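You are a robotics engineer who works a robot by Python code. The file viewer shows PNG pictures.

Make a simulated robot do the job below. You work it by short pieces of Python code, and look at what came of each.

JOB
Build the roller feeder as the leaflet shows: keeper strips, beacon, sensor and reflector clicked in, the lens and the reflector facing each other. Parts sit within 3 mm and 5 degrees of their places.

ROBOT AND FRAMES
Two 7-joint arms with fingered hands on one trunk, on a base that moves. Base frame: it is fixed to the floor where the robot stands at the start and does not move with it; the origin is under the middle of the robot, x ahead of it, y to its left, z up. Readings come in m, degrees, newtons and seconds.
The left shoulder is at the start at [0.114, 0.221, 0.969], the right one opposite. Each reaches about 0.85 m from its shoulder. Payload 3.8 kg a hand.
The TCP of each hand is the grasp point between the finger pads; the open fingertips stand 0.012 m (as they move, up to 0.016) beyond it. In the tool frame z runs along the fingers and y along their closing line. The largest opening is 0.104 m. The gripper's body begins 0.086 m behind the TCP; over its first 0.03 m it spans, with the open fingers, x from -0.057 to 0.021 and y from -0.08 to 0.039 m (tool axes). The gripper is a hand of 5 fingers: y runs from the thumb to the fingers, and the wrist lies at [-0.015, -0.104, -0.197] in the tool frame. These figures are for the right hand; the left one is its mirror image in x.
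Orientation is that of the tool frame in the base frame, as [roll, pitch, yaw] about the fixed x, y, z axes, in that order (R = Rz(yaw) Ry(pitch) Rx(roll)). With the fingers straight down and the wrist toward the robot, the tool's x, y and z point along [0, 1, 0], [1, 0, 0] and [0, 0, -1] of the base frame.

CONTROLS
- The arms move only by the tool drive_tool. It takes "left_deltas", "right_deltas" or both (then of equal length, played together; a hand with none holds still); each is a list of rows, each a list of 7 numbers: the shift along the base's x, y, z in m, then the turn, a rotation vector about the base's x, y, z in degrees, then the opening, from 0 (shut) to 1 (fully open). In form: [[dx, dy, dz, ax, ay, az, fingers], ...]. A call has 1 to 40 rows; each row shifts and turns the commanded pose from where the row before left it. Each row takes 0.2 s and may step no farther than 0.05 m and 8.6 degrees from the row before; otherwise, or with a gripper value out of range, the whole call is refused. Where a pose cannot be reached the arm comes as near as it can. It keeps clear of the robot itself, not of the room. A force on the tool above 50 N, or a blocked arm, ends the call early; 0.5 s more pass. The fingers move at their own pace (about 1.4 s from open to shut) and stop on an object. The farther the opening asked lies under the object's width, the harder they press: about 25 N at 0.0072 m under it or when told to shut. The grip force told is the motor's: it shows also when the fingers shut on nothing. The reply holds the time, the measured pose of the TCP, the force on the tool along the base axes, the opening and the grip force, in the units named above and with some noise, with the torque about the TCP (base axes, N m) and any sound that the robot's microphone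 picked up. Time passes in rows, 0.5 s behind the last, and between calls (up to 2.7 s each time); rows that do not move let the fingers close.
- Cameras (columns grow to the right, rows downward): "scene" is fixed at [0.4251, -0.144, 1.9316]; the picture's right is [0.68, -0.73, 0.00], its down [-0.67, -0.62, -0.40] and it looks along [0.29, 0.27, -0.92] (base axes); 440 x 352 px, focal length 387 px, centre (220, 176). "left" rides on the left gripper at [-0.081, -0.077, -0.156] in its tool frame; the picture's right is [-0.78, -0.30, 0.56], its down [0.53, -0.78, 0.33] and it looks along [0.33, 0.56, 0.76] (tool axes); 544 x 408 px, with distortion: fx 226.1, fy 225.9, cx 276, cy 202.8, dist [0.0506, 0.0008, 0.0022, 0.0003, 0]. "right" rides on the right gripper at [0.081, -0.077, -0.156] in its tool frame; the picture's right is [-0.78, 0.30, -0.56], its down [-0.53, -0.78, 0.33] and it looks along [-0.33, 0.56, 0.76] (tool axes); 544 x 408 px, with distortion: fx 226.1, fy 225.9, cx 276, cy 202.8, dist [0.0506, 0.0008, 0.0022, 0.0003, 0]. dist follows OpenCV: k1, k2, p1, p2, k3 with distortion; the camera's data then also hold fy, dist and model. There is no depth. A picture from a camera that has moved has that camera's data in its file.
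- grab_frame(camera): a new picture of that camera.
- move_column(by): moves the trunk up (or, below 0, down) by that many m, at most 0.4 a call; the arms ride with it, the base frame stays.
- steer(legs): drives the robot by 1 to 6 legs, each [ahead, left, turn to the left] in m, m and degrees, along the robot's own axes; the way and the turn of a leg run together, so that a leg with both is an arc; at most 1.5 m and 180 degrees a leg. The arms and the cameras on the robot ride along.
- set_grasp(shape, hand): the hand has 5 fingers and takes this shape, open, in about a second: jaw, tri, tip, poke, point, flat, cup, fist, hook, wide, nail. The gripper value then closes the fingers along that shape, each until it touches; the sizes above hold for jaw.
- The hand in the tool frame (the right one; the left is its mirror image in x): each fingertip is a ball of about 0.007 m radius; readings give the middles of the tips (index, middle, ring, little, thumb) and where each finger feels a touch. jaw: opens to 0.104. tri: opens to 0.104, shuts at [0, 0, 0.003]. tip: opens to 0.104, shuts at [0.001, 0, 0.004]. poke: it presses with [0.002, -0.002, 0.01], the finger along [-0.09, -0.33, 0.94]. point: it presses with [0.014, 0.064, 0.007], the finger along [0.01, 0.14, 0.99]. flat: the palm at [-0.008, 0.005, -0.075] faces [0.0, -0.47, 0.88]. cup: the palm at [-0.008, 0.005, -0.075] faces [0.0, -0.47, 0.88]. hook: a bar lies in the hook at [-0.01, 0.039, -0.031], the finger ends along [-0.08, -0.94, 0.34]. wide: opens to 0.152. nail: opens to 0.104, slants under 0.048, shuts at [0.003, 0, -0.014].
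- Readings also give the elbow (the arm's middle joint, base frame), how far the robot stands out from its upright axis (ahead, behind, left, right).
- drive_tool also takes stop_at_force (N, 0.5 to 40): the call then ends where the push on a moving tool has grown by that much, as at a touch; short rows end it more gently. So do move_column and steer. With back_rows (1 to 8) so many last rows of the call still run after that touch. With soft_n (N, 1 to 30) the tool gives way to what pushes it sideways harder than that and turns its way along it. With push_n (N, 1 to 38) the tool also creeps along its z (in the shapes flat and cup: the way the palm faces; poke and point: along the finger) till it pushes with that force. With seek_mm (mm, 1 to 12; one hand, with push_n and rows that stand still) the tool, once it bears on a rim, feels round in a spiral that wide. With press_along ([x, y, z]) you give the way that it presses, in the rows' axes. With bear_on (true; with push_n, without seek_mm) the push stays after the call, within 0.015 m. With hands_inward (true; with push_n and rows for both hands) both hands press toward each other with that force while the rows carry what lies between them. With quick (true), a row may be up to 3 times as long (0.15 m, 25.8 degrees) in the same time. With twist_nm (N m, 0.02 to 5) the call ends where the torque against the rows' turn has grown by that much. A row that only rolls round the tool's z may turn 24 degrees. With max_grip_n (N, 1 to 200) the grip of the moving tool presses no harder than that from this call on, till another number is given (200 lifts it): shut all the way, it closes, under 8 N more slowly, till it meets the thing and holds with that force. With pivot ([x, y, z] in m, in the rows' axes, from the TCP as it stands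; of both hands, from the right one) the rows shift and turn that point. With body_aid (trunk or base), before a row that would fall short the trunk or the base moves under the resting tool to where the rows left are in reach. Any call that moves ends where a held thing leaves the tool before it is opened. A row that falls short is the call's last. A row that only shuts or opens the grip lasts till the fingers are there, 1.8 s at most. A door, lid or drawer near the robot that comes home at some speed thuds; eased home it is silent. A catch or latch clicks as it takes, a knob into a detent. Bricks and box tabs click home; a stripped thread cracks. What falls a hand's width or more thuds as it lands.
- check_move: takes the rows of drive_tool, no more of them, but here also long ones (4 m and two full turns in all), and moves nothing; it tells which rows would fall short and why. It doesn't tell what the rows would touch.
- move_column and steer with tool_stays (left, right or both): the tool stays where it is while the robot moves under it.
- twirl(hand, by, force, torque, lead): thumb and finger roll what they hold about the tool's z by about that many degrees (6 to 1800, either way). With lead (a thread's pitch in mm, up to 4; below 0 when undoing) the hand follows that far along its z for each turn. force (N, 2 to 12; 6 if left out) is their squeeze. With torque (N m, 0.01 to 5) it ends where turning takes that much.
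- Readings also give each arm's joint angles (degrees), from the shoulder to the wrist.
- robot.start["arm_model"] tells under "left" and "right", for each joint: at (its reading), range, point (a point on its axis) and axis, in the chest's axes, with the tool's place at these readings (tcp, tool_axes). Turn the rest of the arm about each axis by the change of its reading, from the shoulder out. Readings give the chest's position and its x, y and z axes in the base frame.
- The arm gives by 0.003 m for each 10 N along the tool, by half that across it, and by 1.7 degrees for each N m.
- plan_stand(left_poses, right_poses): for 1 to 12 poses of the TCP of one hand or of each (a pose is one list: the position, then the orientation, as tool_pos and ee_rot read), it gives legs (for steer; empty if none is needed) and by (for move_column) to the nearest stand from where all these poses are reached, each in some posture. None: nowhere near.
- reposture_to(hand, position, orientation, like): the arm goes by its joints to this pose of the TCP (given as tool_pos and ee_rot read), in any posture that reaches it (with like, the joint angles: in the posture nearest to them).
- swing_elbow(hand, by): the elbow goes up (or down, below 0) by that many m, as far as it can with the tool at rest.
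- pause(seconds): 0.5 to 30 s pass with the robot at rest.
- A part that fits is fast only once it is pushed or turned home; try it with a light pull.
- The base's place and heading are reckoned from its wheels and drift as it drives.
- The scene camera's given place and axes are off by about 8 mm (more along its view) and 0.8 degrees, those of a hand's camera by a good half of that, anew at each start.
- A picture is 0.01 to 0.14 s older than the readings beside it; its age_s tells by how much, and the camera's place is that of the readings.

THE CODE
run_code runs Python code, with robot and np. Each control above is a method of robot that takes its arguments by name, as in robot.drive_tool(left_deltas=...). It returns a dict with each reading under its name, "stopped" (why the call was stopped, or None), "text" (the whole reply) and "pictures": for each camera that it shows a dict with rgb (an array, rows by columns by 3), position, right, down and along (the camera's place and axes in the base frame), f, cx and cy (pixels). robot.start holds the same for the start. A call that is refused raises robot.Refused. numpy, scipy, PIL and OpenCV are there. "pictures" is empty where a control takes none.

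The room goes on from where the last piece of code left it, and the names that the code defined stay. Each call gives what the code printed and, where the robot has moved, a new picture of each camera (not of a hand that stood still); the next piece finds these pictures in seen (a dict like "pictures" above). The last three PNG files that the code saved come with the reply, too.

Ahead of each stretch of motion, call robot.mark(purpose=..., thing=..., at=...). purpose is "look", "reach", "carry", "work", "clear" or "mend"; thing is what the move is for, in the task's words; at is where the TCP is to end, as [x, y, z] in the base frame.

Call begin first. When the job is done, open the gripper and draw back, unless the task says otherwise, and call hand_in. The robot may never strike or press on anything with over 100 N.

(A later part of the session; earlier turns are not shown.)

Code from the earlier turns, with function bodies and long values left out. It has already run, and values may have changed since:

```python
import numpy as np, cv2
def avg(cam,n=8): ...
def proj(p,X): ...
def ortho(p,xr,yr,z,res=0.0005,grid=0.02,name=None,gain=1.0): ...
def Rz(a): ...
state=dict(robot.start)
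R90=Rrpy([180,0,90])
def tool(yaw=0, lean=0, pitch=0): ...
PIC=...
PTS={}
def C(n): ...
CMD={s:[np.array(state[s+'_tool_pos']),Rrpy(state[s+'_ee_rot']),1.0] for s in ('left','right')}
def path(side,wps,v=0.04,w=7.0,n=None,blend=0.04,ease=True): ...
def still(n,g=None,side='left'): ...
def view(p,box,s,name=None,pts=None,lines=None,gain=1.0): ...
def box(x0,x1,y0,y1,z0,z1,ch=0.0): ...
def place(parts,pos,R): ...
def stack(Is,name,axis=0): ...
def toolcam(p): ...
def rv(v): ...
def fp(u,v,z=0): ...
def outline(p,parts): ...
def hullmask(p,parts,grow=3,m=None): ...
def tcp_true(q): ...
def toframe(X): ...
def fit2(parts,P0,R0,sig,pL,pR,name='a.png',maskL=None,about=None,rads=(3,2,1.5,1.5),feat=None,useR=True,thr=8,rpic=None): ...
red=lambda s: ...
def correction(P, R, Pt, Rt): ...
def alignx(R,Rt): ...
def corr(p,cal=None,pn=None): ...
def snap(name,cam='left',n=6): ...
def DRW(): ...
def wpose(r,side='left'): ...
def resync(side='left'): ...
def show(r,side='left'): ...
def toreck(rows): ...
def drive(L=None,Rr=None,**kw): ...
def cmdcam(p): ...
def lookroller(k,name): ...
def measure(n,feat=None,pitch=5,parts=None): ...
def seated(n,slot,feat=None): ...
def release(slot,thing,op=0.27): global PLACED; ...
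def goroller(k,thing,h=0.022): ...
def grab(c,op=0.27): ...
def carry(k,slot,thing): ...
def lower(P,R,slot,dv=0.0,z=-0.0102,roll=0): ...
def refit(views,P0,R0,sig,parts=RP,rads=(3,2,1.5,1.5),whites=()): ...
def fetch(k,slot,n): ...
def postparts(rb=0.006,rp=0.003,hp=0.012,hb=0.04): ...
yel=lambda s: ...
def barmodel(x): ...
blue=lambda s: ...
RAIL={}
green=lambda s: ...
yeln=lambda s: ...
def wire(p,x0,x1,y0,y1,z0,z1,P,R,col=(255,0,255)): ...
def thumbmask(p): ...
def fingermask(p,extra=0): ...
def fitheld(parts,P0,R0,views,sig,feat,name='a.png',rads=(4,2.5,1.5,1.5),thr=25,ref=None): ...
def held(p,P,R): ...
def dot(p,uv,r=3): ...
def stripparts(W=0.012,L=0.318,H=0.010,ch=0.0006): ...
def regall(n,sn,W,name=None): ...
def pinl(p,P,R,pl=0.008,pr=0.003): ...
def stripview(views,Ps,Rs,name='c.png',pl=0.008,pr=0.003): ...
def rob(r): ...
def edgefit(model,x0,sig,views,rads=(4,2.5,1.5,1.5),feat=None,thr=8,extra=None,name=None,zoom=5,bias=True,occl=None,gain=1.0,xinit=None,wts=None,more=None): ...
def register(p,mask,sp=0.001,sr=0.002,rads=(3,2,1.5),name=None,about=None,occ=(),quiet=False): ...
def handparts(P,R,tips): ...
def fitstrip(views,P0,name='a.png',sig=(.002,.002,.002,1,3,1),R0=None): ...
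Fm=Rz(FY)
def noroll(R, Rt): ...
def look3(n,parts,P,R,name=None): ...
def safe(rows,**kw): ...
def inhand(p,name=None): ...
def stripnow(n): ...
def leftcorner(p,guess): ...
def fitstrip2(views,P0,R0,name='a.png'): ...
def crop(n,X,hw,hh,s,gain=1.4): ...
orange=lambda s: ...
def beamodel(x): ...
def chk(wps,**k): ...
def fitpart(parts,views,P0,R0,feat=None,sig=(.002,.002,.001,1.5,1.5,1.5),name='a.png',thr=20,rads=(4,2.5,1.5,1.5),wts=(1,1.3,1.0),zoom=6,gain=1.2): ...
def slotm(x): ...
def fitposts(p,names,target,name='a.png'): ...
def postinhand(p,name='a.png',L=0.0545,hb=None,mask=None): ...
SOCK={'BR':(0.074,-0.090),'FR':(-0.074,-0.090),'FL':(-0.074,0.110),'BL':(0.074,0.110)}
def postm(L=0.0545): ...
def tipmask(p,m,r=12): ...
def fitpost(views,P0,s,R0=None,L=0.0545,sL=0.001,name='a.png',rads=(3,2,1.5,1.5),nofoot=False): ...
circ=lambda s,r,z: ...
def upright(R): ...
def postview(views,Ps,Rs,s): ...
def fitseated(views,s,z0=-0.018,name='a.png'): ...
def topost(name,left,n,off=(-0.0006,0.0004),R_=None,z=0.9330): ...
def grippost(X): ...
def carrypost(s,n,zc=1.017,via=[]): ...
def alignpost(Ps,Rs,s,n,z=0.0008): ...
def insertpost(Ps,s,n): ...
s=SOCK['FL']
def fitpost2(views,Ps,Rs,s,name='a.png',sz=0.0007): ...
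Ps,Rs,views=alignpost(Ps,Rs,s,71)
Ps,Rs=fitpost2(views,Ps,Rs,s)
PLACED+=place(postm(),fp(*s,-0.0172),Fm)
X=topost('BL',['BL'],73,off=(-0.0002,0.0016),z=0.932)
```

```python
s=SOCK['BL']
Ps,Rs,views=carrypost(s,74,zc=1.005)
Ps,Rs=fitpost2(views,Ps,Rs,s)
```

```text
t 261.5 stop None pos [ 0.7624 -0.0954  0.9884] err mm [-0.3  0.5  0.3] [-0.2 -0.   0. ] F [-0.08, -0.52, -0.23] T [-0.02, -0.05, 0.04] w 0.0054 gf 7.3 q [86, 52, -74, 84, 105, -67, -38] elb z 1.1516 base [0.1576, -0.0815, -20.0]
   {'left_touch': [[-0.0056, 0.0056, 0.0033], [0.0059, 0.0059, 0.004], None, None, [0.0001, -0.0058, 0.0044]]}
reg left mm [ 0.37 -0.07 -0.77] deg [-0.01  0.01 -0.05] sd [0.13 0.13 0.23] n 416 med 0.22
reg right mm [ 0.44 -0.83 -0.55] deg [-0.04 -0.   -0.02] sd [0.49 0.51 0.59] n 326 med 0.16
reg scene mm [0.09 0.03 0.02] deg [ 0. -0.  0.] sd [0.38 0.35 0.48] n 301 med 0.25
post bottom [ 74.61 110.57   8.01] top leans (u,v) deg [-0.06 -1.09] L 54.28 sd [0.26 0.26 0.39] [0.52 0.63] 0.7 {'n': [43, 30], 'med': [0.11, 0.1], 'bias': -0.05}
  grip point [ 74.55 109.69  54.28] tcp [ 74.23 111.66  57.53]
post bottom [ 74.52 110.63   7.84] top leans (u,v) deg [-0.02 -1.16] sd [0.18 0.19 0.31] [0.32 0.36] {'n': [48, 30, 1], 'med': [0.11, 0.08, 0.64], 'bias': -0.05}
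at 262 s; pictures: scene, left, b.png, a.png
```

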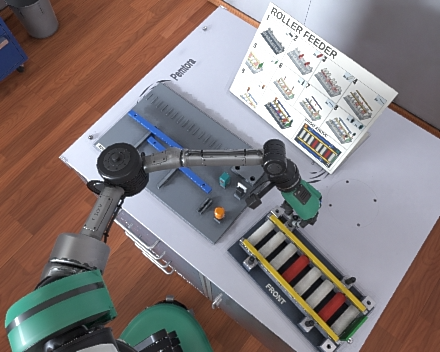

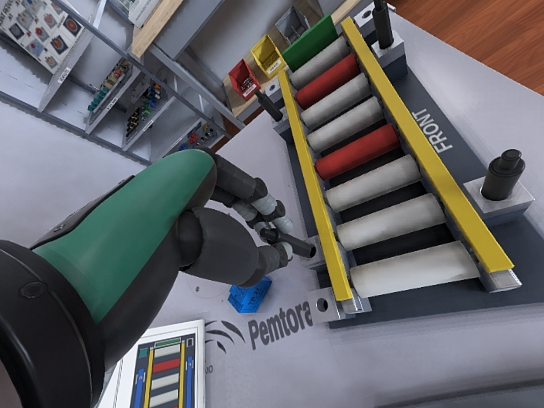

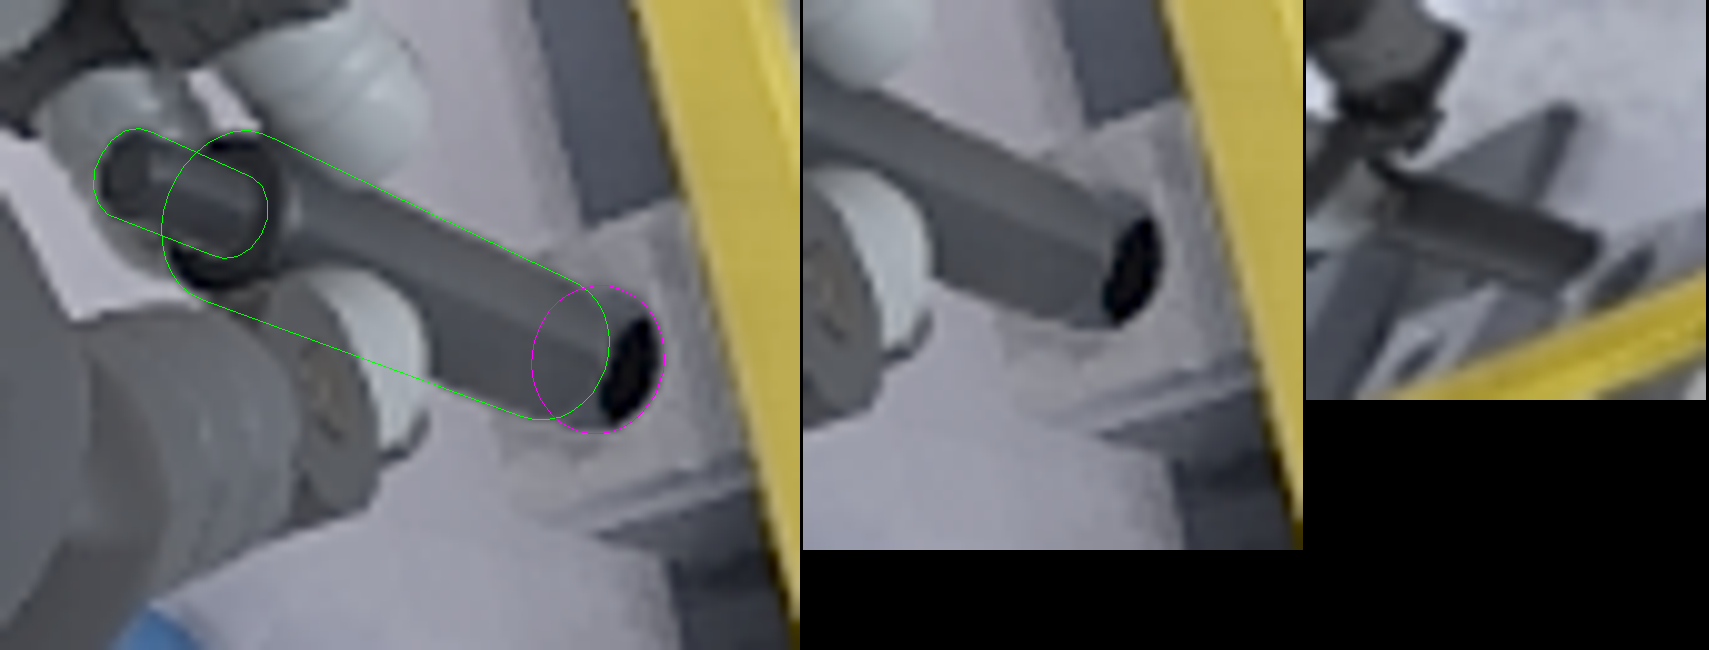

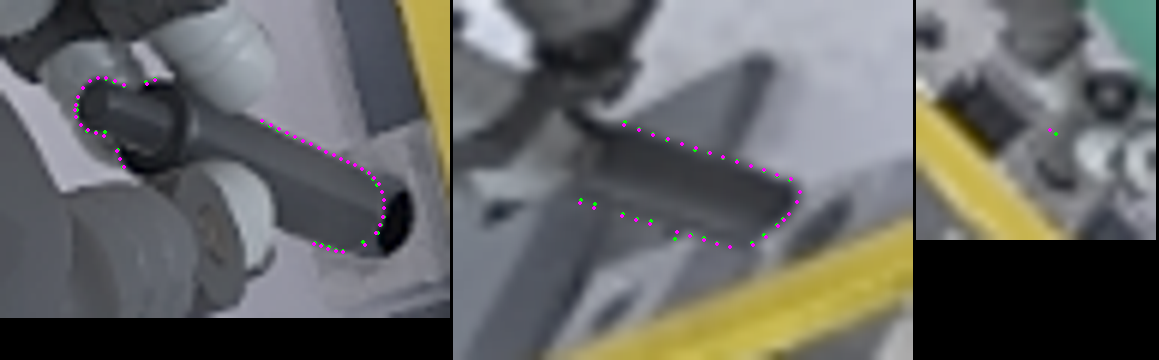

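```python
Ps,Rs,views=alignpost(Ps,Rs,s,75)
Ps,Rs=fitpost2(views,Ps,Rs,s)
if np.linalg.norm(toframe(Ps)[:2]-s)<0.0013: x=insertpost(Ps,s,76)
```

```text
t 262.6 stop None pos [ 0.762  -0.096   0.9798] err mm [-0.3 -0.5 -1.2] [ 0.   0.3 -0.1] F [0.07, 0.03, 0.34] T [-0.01, 0.01, 0.05] w 0.0054 gf 6.3 q [84, 52, -73, 83, 106, -66, -39] elb z 1.1448 base [0.1576, -0.0815, -20.0]
   {'left_touch': [[-0.0055, 0.0046, 0.0036], [0.0064, 0.0056, 0.0039], None, None, [-0.0005, -0.0058, 0.0028]]}
reg left mm [ 0.41 -0.38  0.28] deg [-0.01  0.02 -0.07] sd [0.13 0.15 0.23] n 402 med 0.26
reg right mm [ 0.34 -0.86 -0.55] deg [-0.04 -0.   -0.02] sd [0.49 0.53 0.59] n 313 med 0.16
reg scene mm [0.09 0.02 0.02] deg [ 0. -0.  0.] sd [0.38 0.35 0.48] n 295 med 0.24
post bottom [ 74.34 109.49   0.71] top leans (u,v) deg [ 0.1  -0.01] L 54.41 sd [0.32 0.33 0.81] [0.6  0.73] 0.81 {'n': [39, 21], 'med': [0.12, 0.04], 'bias': -0.03}
  grip point [ 74.42 109.48  47.12] tcp [ 74.14 111.47  50.26]
post bottom [ 74.27 109.45   0.31] top leans (u,v) deg [ 0.34 -0.14] sd [0.2  0.2  0.43] [0.35 0.42] {'n': [43, 25, 5], 'med': [0.12, 0.06, 0.56], 'bias': -0.03}
t 265.4 stop stopped in row 11 (left hand): the force on the tool changed by as much as was asked; the commanded pose now lies on the row's line, as far along as the tool got pos [ 0.7619 -0.0954  0.9625] err mm [-0.2 -0.5  6.5] [ 0.   0.2 -0.1] F [-0.4, 0.5, 0.8] T [0.01, 0.01, -0.03] w 0.0053 gf 8.1 q [82, 52, -73, 83, 105, -64, -40] elb z 1.1376 base [0.1577, -0.0815, -20.0]
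   {'left_touch': [[-0.0042, 0.0051, 0.0038], [0.0054, 0.0059, 0.0049], None, None, [0.0009, -0.007, 0.0027]], 'stopped in row 11 (left hand)': "the force on the tool changed by as much as was asked; the commanded pose now lies on the row's line, as far along as the tool got"}
bottom at -17.0
t 266.9 stop None pos [ 0.7612 -0.0961  0.9615] err mm [-0.9 -1.2 -1. ] [ 0.   0.3 -0.1] F [-0.2, 0.03, 0.59] T [0.01, -0.04, 0.03] w 0.0194 gf 0.0 q [82, 52, -74, 83, 105, -64, -40] elb z 1.1376 base [0.1577, -0.0815, -20.0]
reg left mm [-0.78 -0.24  0.32] deg [-0.01  0.   -0.04] sd [0.12 0.15 0.22] n 305 med 0.26
reg right mm [ 0.39 -0.8  -0.53] deg [-0.04 -0.   -0.02] sd [0.49 0.52 0.59] n 303 med 0.14
reg scene mm [ 0.03  0.04 -0.  ] deg [ 0. -0.  0.] sd [0.39 0.36 0.49] n 244 med 0.24
seated [  0.06  -0.06 -17.39] [0.39 0.19] sd [0.26 0.26 0.43] [0.36 0.41] {'n': [40, 9], 'med': [0.08, 0.11], 'bias': -0.04} top [ 74.3 109.5  50.6]
at 267 s; pictures: scene, left, b.png, a.png
```

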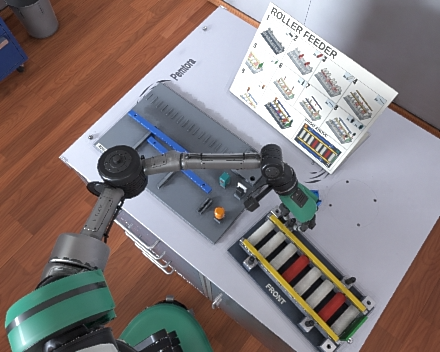

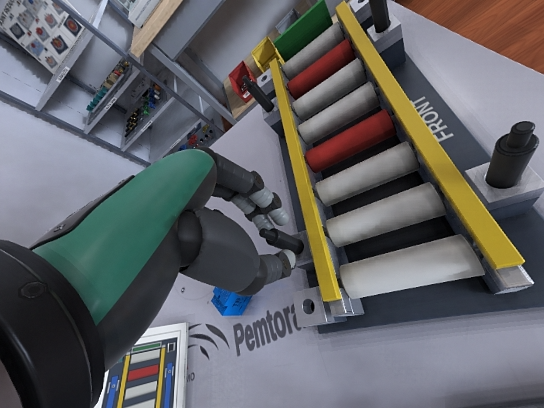

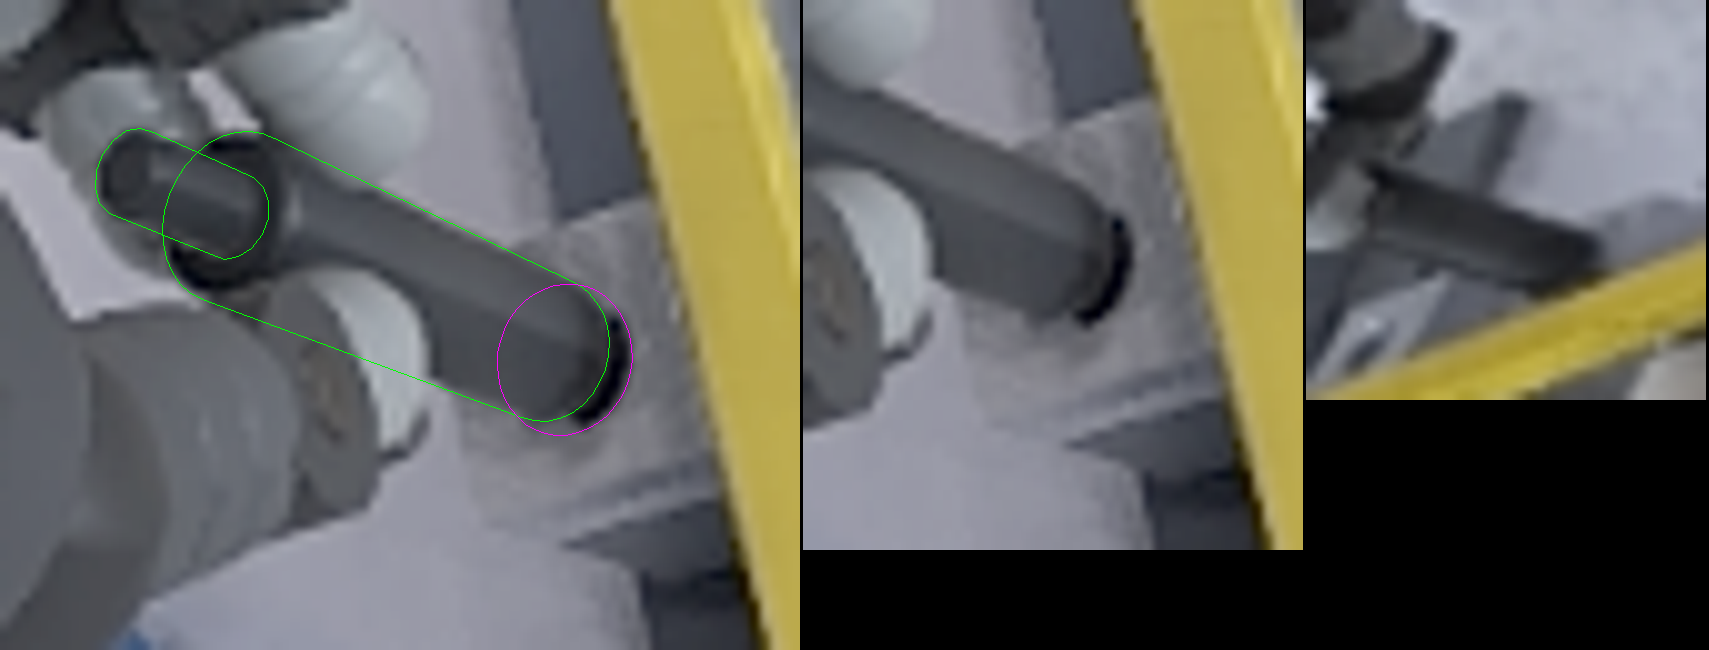

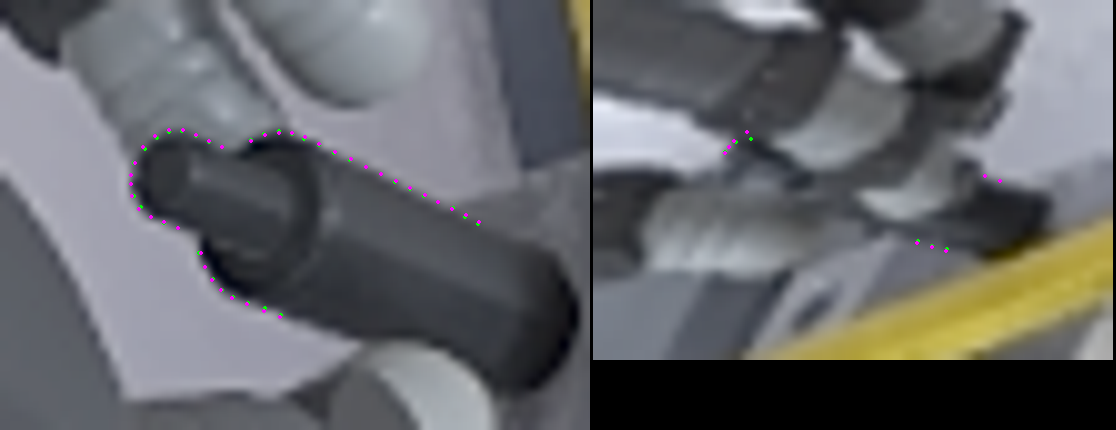

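```python
PLACED+=place(postm(),fp(*s,-0.0172),Fm)
print(RAIL); print({k:v for k,v in PTS.items() if 'rail' in k})
stack([view(C('L54'),(250,250,400,408),5,gain=1.3),view(C('L69'),(390,170,544,400),4,gain=1.3)],'a.png',1)
stack([view(C('L30'),(150,0,544,408),2,gain=1.3),view(C('L33'),(150,0,544,408),2,gain=1.3)],'b.png',1)
view(C('S_68'),(110,95,230,205),9,'c.png',gain=1.2)
```

```text
{'A': array([0.6933, 0.2601, 0.9023, 0.1778, 0.016 , 0.2489, 0.0111]), 'B': array([0.7243, 0.3722, 0.9018, 3.384 , 0.0154, 0.2492, 0.0084])}
{'railA_L': array([0.6936, 0.3593, 0.9009]), 'railA_R': array([0.6939, 0.1594, 0.9009]), 'railB_L': array([0.7189, 0.4716, 0.9009]), 'railB_R': array([0.7306, 0.2717, 0.9009])}
at 267 s; pictures: a.png, b.png, c.png
```

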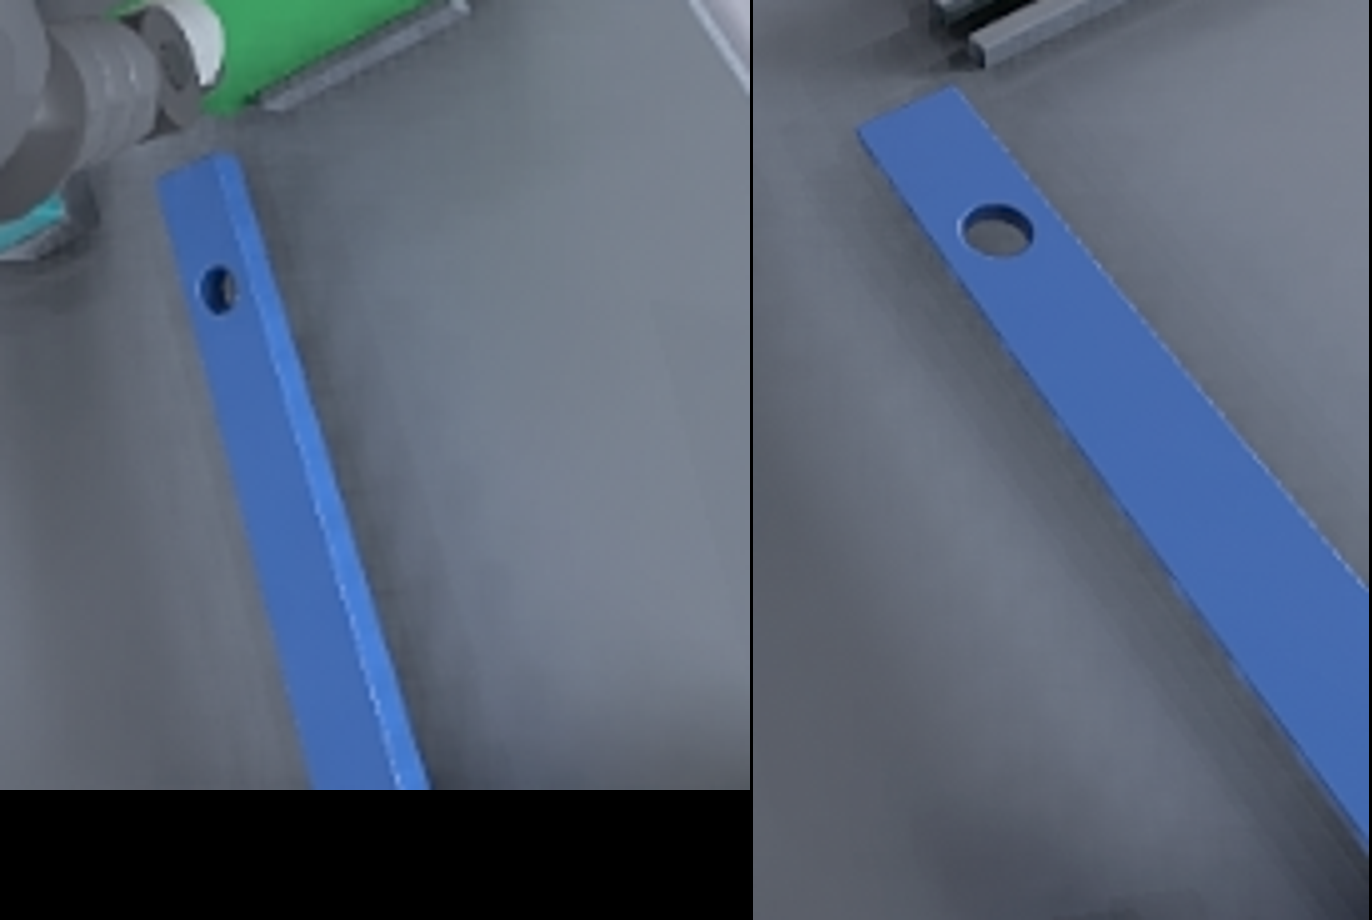

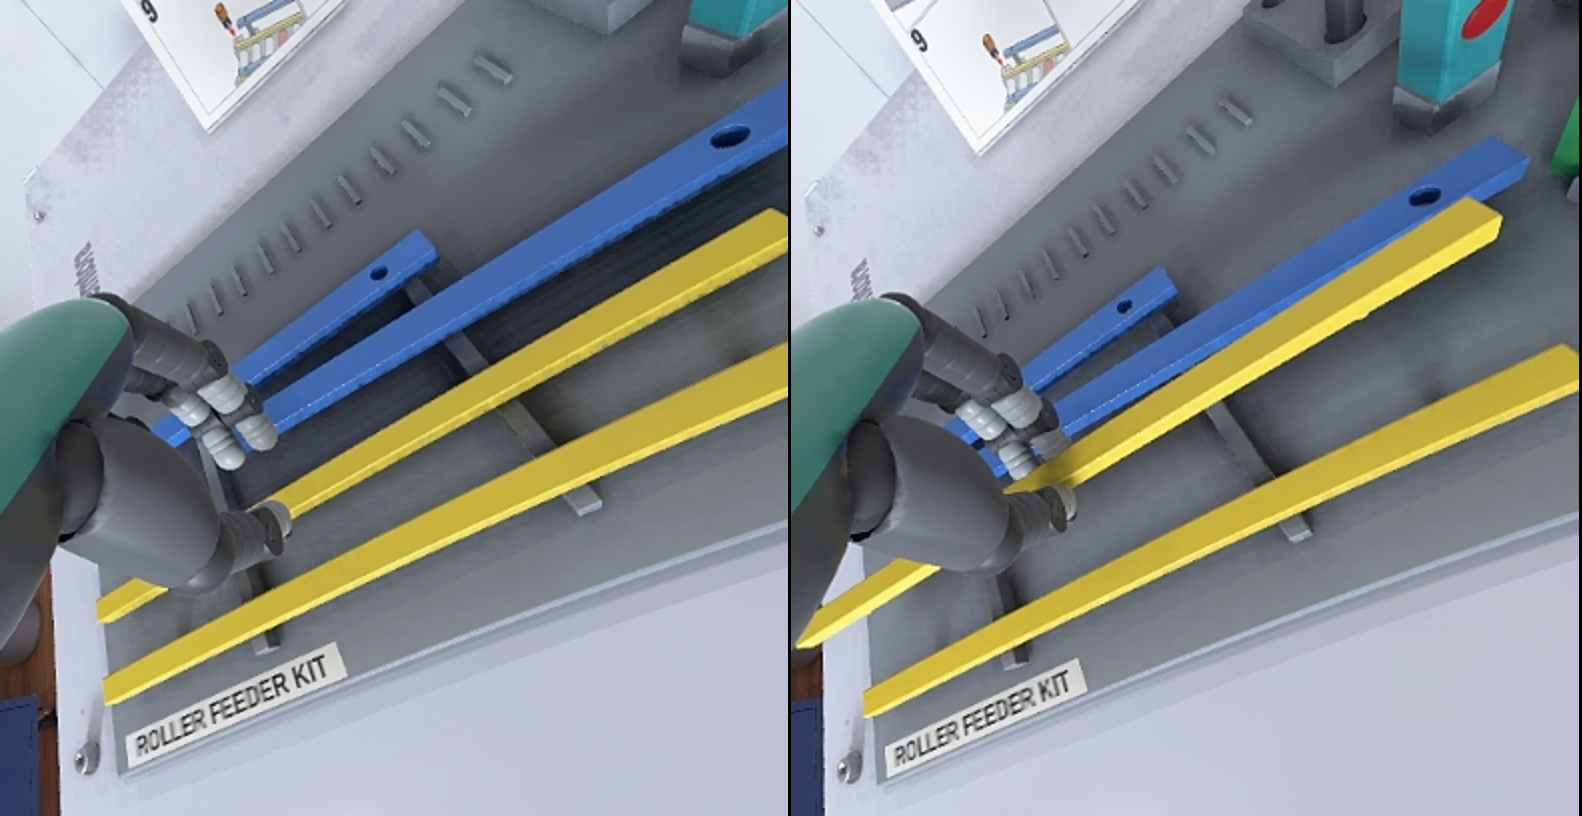

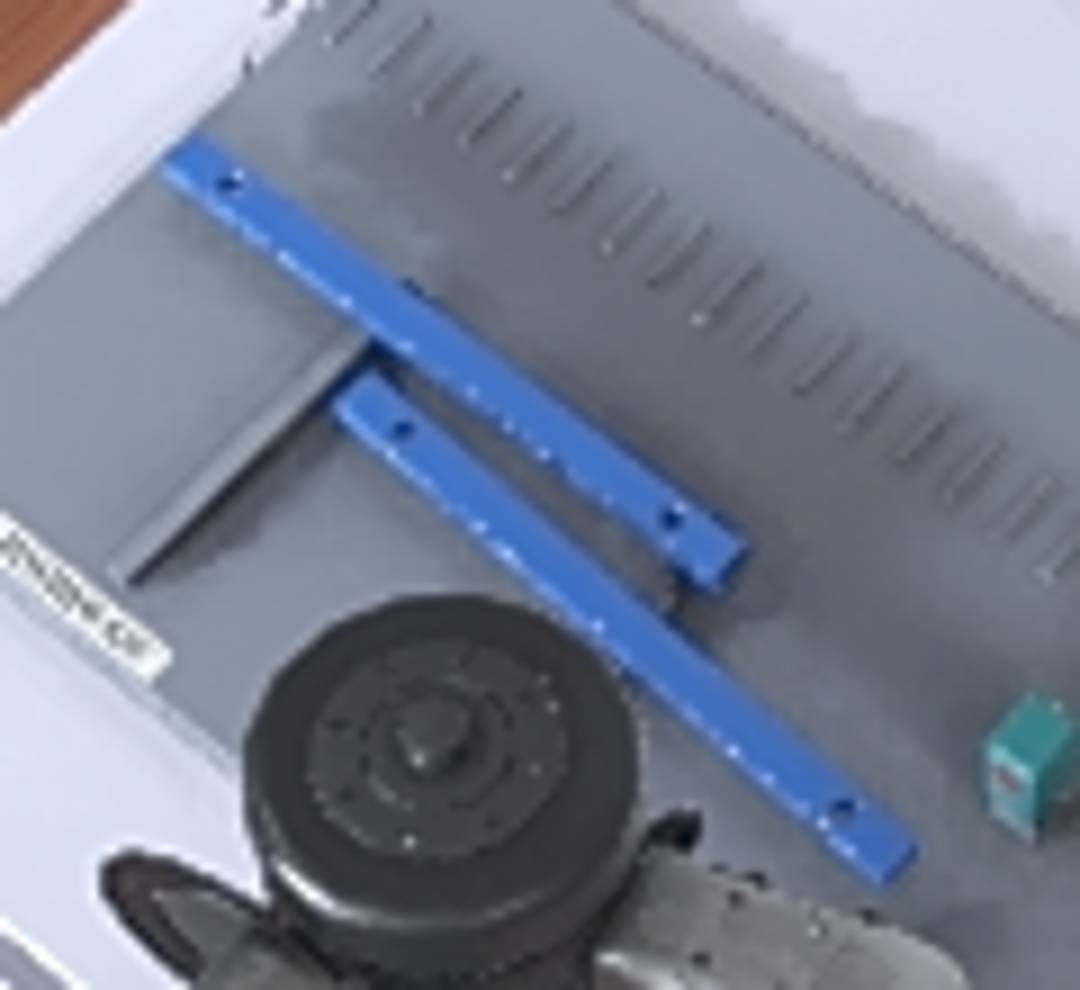

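```python
def rails2(x): return barmodel(np.r_[x[:2],x[4],x[2],x[5],x[6],x[7]])
Zs=np.zeros((352,440),np.uint8)
pS=corr(dict(avg('scene',8),kind='scene',stand=1))
print([ (n,PIC[n]['state']['left_elbow']) for n in ['L56','L62','L66','L58']])
I=[ortho(C(n),(0.60,0.78),(0.12,0.51),0.891,res=0.0003,gain=1.3) for n in ['S_62','L33','L30']]
stack(I,'a.png',0)
```

```text
[('L56', [0.559, 0.0361, 1.1635]), ('L62', [0.5706, 0.0858, 1.1536]), ('L66', [0.5634, 0.1502, 1.1544]), ('L58', [0.5596, 0.0488, 1.1427])]
at 267 s; pictures: a.png
```

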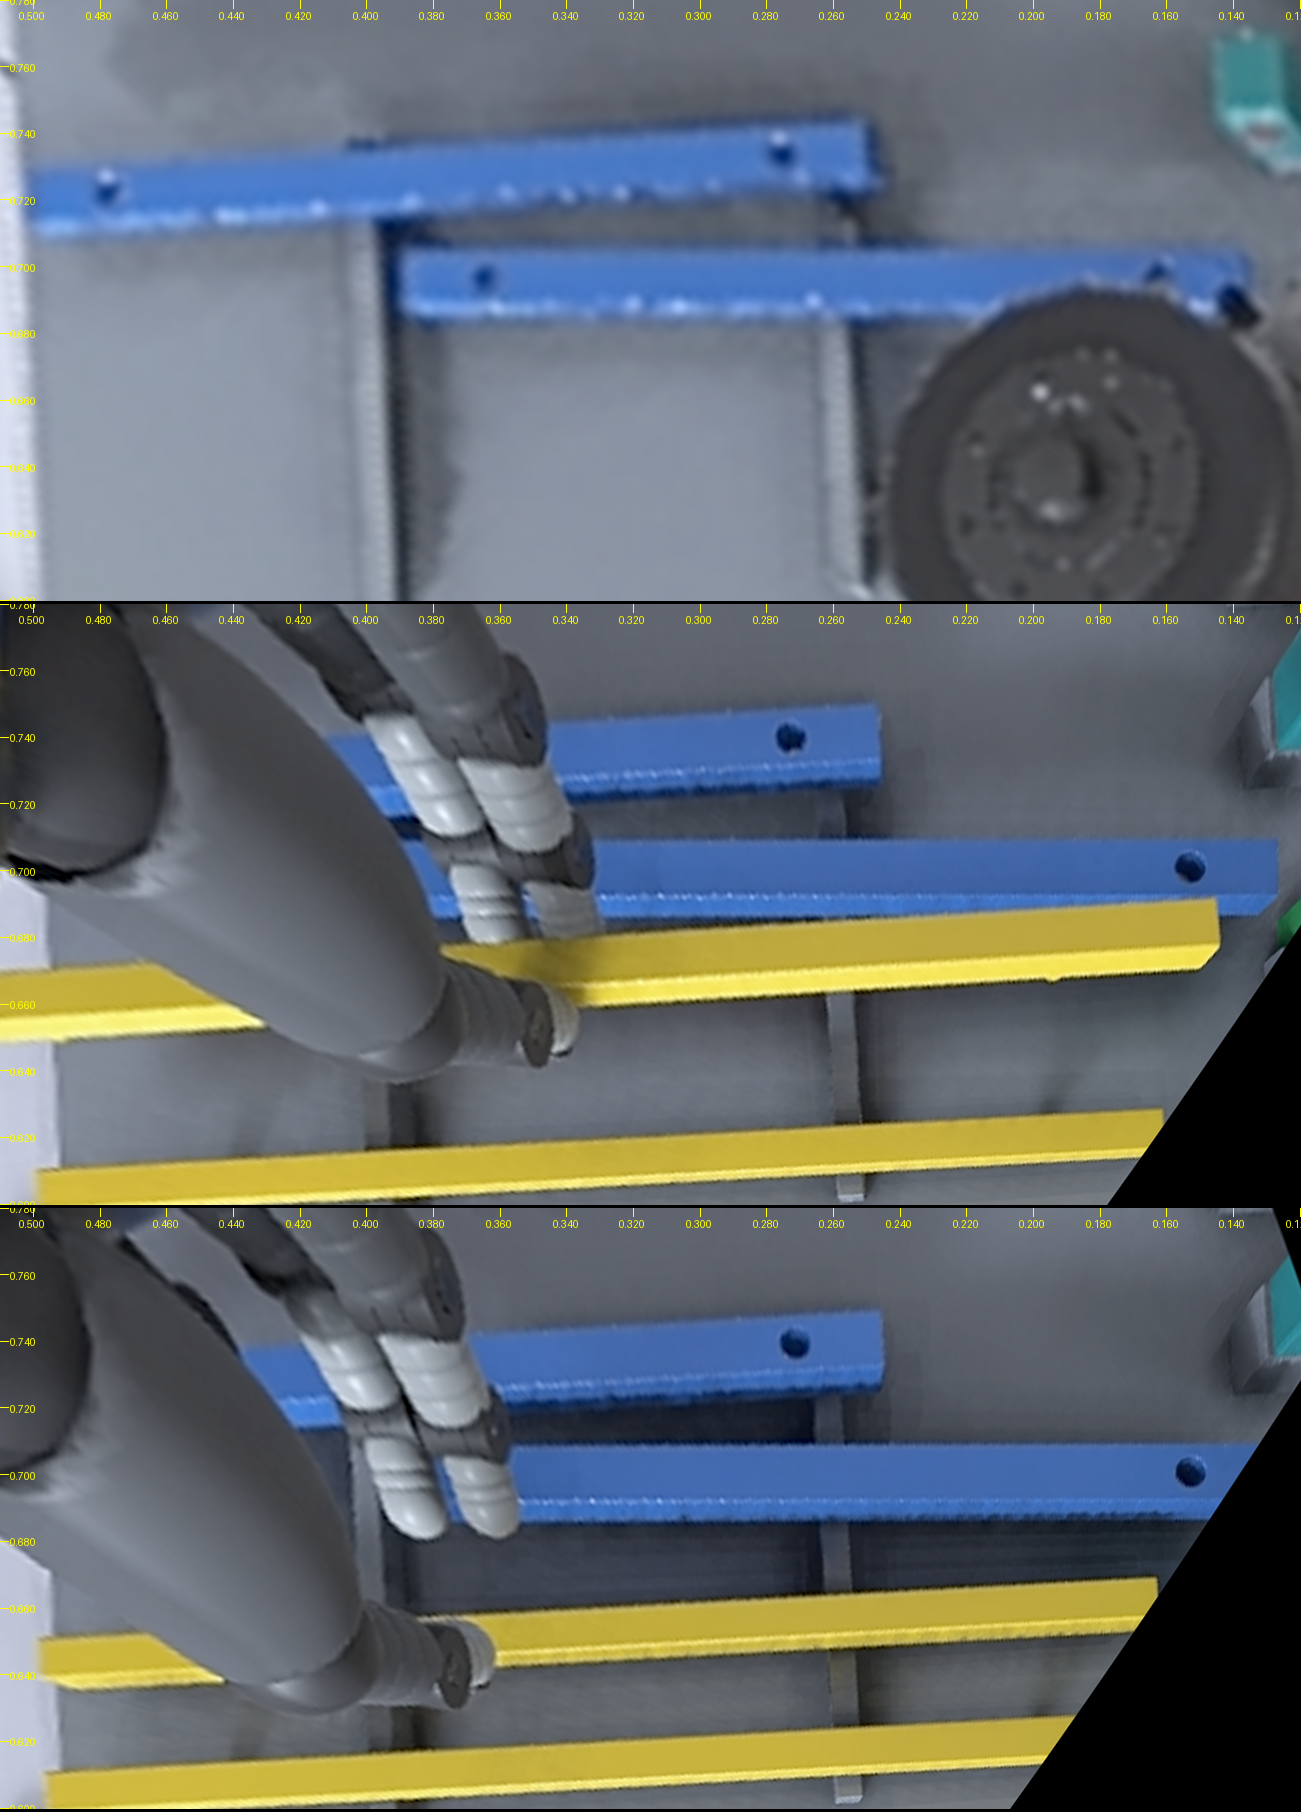

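```python
P,R,g=CMD['left']
RA=np.array([0.6943,0.2590,0.901]); YA=0.1
Rr_=tool(YA,0); pre=np.array([0.6948,0.238,0.922])
robot.mark(purpose='reach',thing='guide rail',at=[float(v) for v in pre])
rows=path('left',[(np.r_[P[:2],1.02],R,0.19),(np.array([0.715,0.13,1.01]),tool(-25,0),0.2),(pre+[0,0,0.05],Rr_,0.2),(pre,Rr_,0.2)],v=0.04,w=7.5,blend=0.028)
print(len(rows)); r=safe(rows+still(2,0.2))
p=snap('L77'); qc=cmdcam(p)
railparts=[box(-0.008,0.008,-0.125,0.125,0,0.010,0.0006)]
def fitrailtray(q,m,c,yaw,name='a.png',occl=None):
    f=lambda x:place(railparts,np.r_[x[:2],x[2]-0.010],Rz(x[3]))
    x,sd,info=edgefit(f,np.r_[c,yaw],[.003,.003,.001,1],[(q,m)],feat=blue,rads=(5,3,2,1.5),thr=20,name=name,zoom=4,gain=1.3)
    print(x.round(4),sd.round(4),info); return x
RB=np.array([0.7251,0.3714,0.901]); YB=3.35
m=hullmask(qc,place(railparts,RB-[0,0,0.01],Rz(YB)),2,fingermask(p))
x=fitrailtray(qc,m,RA,YA)
print(state['left_fingertips'])
```

```text
16
t 270.6 stop None pos [0.6929 0.2384 0.9207] err mm [-1.9  0.4 -1.3] [-0.3 -0.1  0.2] F [0.26, -0.14, -0.29] T [0.02, 0.0, 0.01] w 0.0197 gf 0.1 q [77, 111, -85, 123, 62, -46, 47] elb z 1.204 base [0.1576, -0.0815, -20.0]
[ 0.6962  0.2601  0.9027 -0.4377] [0.0001 0.0001 0.0003 0.0314] {'n': [226], 'med': [0.05], 'bias': 0.1}
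[[-0.0077, 0.0173, 0.0043], [0.008, 0.0184, 0.0035], [0.0249, -0.007, -0.0556], [0.0352, -0.0077, -0.0619], [-0.0001, -0.0174, 0.0024]]
at 271 s; pictures: scene, left, a.png
```

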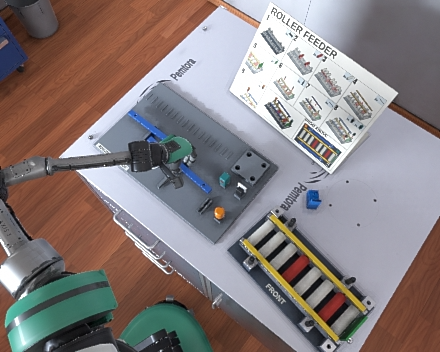

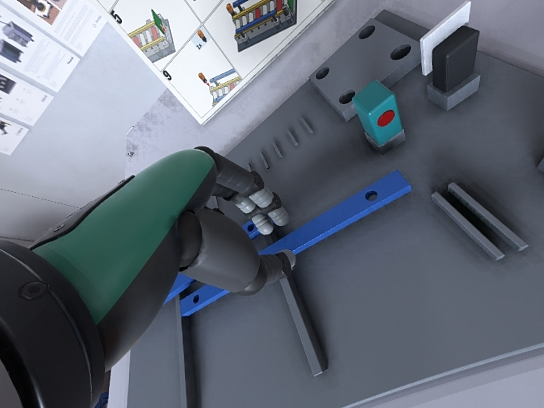

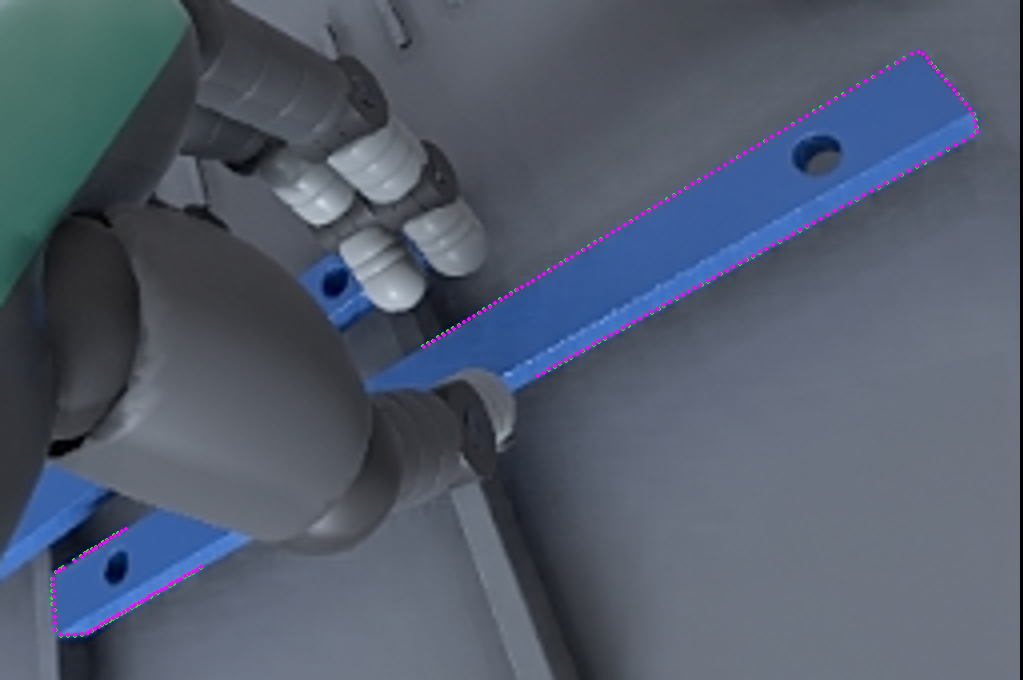

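```python
tg=np.array([0.6965,0.2393,0.9017]); Rr_=tool(-0.4,0)
robot.mark(purpose='reach',thing='guide rail',at=[float(v) for v in tg])
rows=path('left',[(tg+[0,0,0.011],Rr_,0.2),(tg,Rr_,0.2)],v=0.008,blend=0.005)
r=safe(rows+[[0,0,0,0,0,0,0.0]]+still(2,0),max_grip_n=8)
print(r['left_fingertips'])
def railinhand(p,off,name='a.png',m=None,x0=None):
    q=toolcam(p); P0=np.array([off,-0.0006,0.0087]); R0=R90.T; Y=blue(p['f32']); m=fingermask(p) if m is None else m; best=[]
    for yaw in np.arange(-10,10.1,0.5):
        pts=np.c_[np.zeros(60),np.linspace(-0.12,0.12,60)+off,np.full(60,0.006)]@(R0@Rz(yaw)).T+P0-[off,0,0]; uv=np.clip(proj(q,pts).round().astype(int),0,[543,407]); best.append(((np.clip(Y[uv[:,1],uv[:,0]],0,60)*(m[uv[:,1],uv[:,0]]==0)).sum(),yaw))
    b=np.array(best); yaw=b[b[:,0]>0.97*b[:,0].max(),1].mean()
    G=np.array([0,-0.0006,0.0087])
    f=lambda x:place([V+[0,off,0] for V in railparts],G+R0@x[:3],R0@rv(x[3:6]))
    x,sd,info=edgefit(f,[0,0,0,0,0,yaw],[.001,.002,.001,1.5,1.5,2],[(q,m)],feat=blue,rads=(6,3,2,1.5),thr=20,name=name,zoom=4,gain=1.3)
    print('in hand',(x[:3]*1000).round(2),x[3:].round(2),'sd',(sd[:3]*1000).round(2),sd[3:].round(2),info)
    Rr=R0@rv(x[3:6]); return G+R0@x[:3]+Rr@[0,off,0],Rr
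p=snap('L78'); qc=cmdcam(p)
Pin,Rin=railinhand(p,0.0208,m=hullmask(qc,place(railparts,RB+[0.002,0.001,-0.009],Rz(YB)),2,fingermask(p)))
```

```text
t 273.2 stop None pos [0.696  0.2391 0.9012] err mm [-0.5 -0.2 -0.5] [ 0.1 -0.3  0. ] F [0.05, -0.28, 3.48] T [0.03, -0.14, -0.01] w 0.01 gf 7.5 q [76, 109, -87, 122, 58, -43, 49] elb z 1.2006 base [0.1577, -0.0815, -20.0]
   {'left_touch': [[-0.0086, 0.008, 0.0042], [0.0094, 0.0076, 0.0044], None, None, [0.0001, -0.0096, 0.0035]]}
[[-0.0091, 0.0122, 0.0046], [0.0074, 0.0119, 0.0037], [0.0244, -0.0068, -0.0607], [0.0368, -0.0069, -0.0667], [-0.0002, -0.0137, 0.0029]]
in hand [ 0.1   0.63 -1.19] [-0.42  0.04 -1.09] sd [0.3  0.14 0.56] [0.25 1.37 0.12] {'n': [210], 'med': [0.05], 'bias': 0.06}
at 273 s; pictures: scene, left, a.png
```

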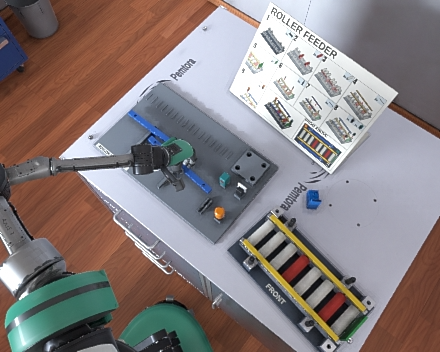

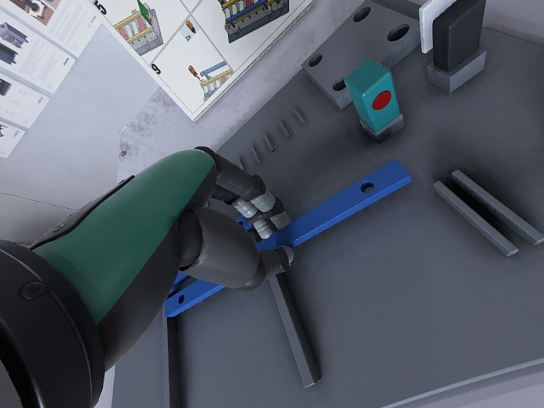

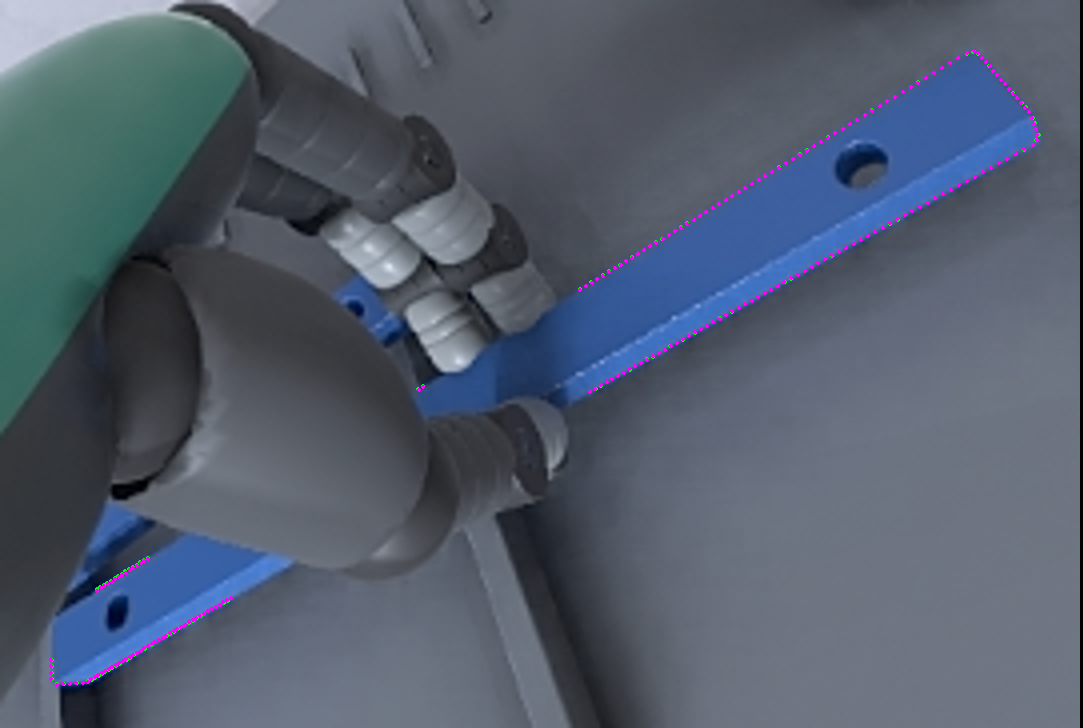

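```python
P,R,g=CMD['left']
def handfor(Pt,Rt,Pin,Rin):
    Rh=Rt@Rin.T; return Pt-Rh@Pin,Rh
Pt=fp(0.074,0.010,0.0508+0.008)
Rin0=R90.T@Rz(-1.09); Ph,Rh=handfor(Pt,Fm,Pin,Rin0); Ph=Ph+[0.001,0,0.001]
robot.mark(purpose='carry',thing='guide rail',at=[float(v) for v in Ph])
rows=path('left',[(np.r_[P[:2],1.015],R,0),(np.r_[Ph[:2],1.015],Rh,0),(Ph,Rh,0)],v=0.028,blend=0.03)
print(len(rows)); r=safe(rows+still(3))
def railnow(n,off,name='a.png'):
    Pin,Rin=railinhand(snap('Lt',n=3),off,name=None); P,R=wpose(state); P0=P+R@Pin; R0=R@Rin
    views=look3(n,railparts,P0,R0)
    vv=[(views[0][0],fingermask(views[0][0])),views[1],views[2]]
    Ps,Rs=fitpart(railparts,vv,P0,R0,blue,sig=(.002,.002,.001,1,1.5,1),rads=(3,2,1.5,1.5),zoom=4,name=name)
    print('  hole bottoms L',(toframe(Ps+Rs@[0,0.1,0])*1000).round(2),'R',(toframe(Ps+Rs@[0,-0.1,0])*1000).round(2))
    return Ps,Rs,views
Ps,Rs,views=railnow(79,0.0214)
```

```text
23
t 278.6 stop None pos [ 0.7501 -0.2172  0.9998] err mm [-1.2  0.5 -0.1] [-0.3 -0.2  0.1] F [0.39, -0.17, -0.73] T [0.0, 0.02, 0.02] w 0.0103 gf 8.1 q [89, 28, -77, 90, 47, -89, 74] elb z 1.1467 base [0.1576, -0.0815, -20.0]
   {'left_touch': [[-0.0092, 0.006, 0.0034], [0.0083, 0.0069, 0.0037], None, None, [0.0001, -0.009, 0.0025]]}
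in hand [ 0.2  -0.63 -1.78] [-3.09  0.28 -0.62] sd [0.31 0.13 0.56] [0.24 1.29 0.13] {'n': [220], 'med': [0.09], 'bias': 0.05}
reg left mm [-0.81 -0.59 -0.62] deg [-0.01  0.    0.02] sd [0.18 0.19 0.27] n 196 med 0.26
reg right mm [-0.12 -0.42 -1.04] deg [-0.05  0.04 -0.  ] sd [0.49 0.54 0.59] n 306 med 0.17
reg scene mm [0.08 0.04 0.02] deg [ 0. -0.  0.] sd [0.42 0.4  0.49] n 159 med 0.36
part [73.53  7.3  57.11] rot [-3.17  0.75  0.68] sd [0.13 0.09 0.16] [0.09 1.11 0.05] {'n': [220, 100, 33], 'med': [0.06, 0.13, 0.13], 'bias': 0.03}
  hole bottoms L [ 72.3  107.14  51.58] R [ 74.75 -92.54  62.64]
at 279 s; pictures: scene, left, a.png
```

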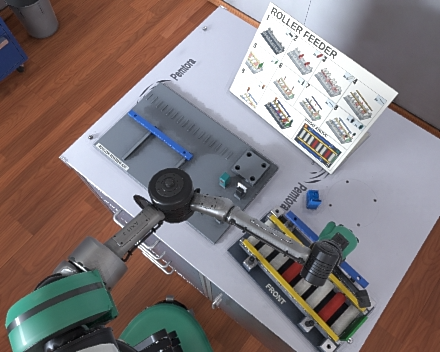

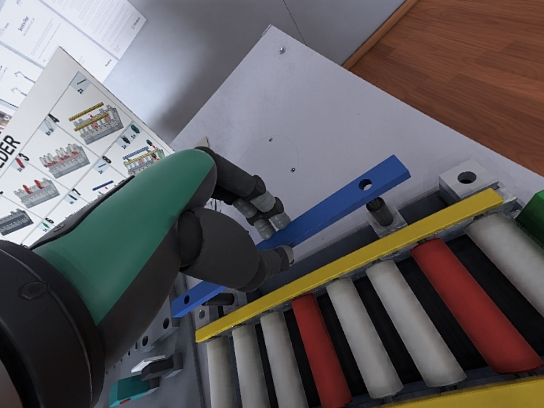

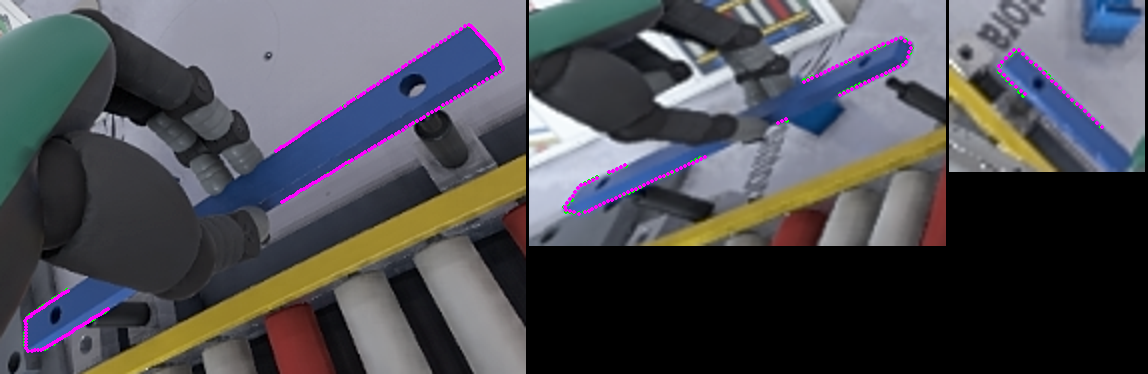

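```python
def railto(Ps,Rs,u,zl,zr,du=(0,0),dv=0,n=3):
    A=fp(u+du[0],0.110+dv,zl); B=fp(u+du[1],-0.090+dv,zr); y=(A-B)/np.linalg.norm(A-B)
    c=np.cross(Rs[:,1],y); Rt=cv2.Rodrigues(c/np.linalg.norm(c)*np.arcsin(np.linalg.norm(c)))[0]@Rs
    Ph,Rh=correction(Ps,Rs,(A+B)/2,Rt)
    robot.mark(purpose='carry',thing='guide rail',at=[float(v) for v in Ph])
    return path('left',[(Ph,Rh,0)],n=n)
r=safe(railto(Ps,Rs,0.074,0.0530,0.0580)+still(2))
Ps,Rs,views=railnow(80,0.0210)
def railview(views,Ps,Rs,u,name='b.png',zt=0.0508):
    qL=views[0][0]; ims=[]
    for v,sg in [(0.110,1),(-0.090,-1)]:
        for q in (qL,views[1][0]):
            c=Ps+Rs@[0,sg*0.1,0.010]; t=np.linspace(0,6.3,40); ring=c+0.0042*np.c_[np.cos(t),np.sin(t),0*t]@Rs.T
            uu=proj(q,c-[0,0,0.012])[0]; h=int(max(12,0.022*q['f']/np.linalg.norm(q['position']-c)))
            if not(h<uu[0]<544-h and h<uu[1]<408-h): continue
            ims.append(view(q,(uu[0]-h,uu[1]-h,uu[0]+h,uu[1]+h),int(210/h),lines=[(proj(q,ring),(255,0,255))]+outline(q,place(postm(),fp(u,v,zt-0.068),Fm)),gain=1.5))
    stack(ims,name,1)
railview(views,Ps,Rs,0.074)
```

```text
t 279.8 stop None pos [ 0.7515 -0.2171  0.9981] err mm [-0.2 -1.6  0.4] [0.1 0.  0.4] F [0.24, -0.2, -1.22] T [-0.03, 0.02, 0.0] w 0.0103 gf 7.6 q [89, 27, -77, 89, 47, -90, 72] elb z 1.1504 base [0.1577, -0.0815, -20.0]
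   {'left_touch': [[-0.0089, 0.008, 0.0041], [0.0085, 0.006, 0.0036], None, None, [-0.0003, -0.0091, 0.0022]]}
in hand [-0.83 -0.39 -0.39] [-2.87 -0.28  1.6 ] sd [0.42 0.15 0.76] [0.47 1.47 0.25] {'n': [214], 'med': [0.06], 'bias': -0.02}
reg left mm [-0.89  0.12 -0.68] deg [ 0.01  0.   -0.  ] sd [0.19 0.18 0.25] n 197 med 0.26
reg right mm [-0.1  -0.48 -1.03] deg [-0.05  0.04 -0.  ] sd [0.49 0.53 0.59] n 309 med 0.16
reg scene mm [0.09 0.05 0.03] deg [ 0. -0.  0.] sd [0.42 0.4  0.49] n 164 med 0.37
part [72.81 10.23 56.03] rot [-2.44  0.74  1.92] sd [0.13 0.09 0.16] [0.09 1.14 0.06] {'n': [227, 107, 34], 'med': [0.07, 0.12, 0.1], 'bias': 0.04}
  hole bottoms L [ 69.42 110.09  51.8 ] R [ 76.19 -89.62  60.26]
at 280 s; pictures: scene, a.png, b.png
```

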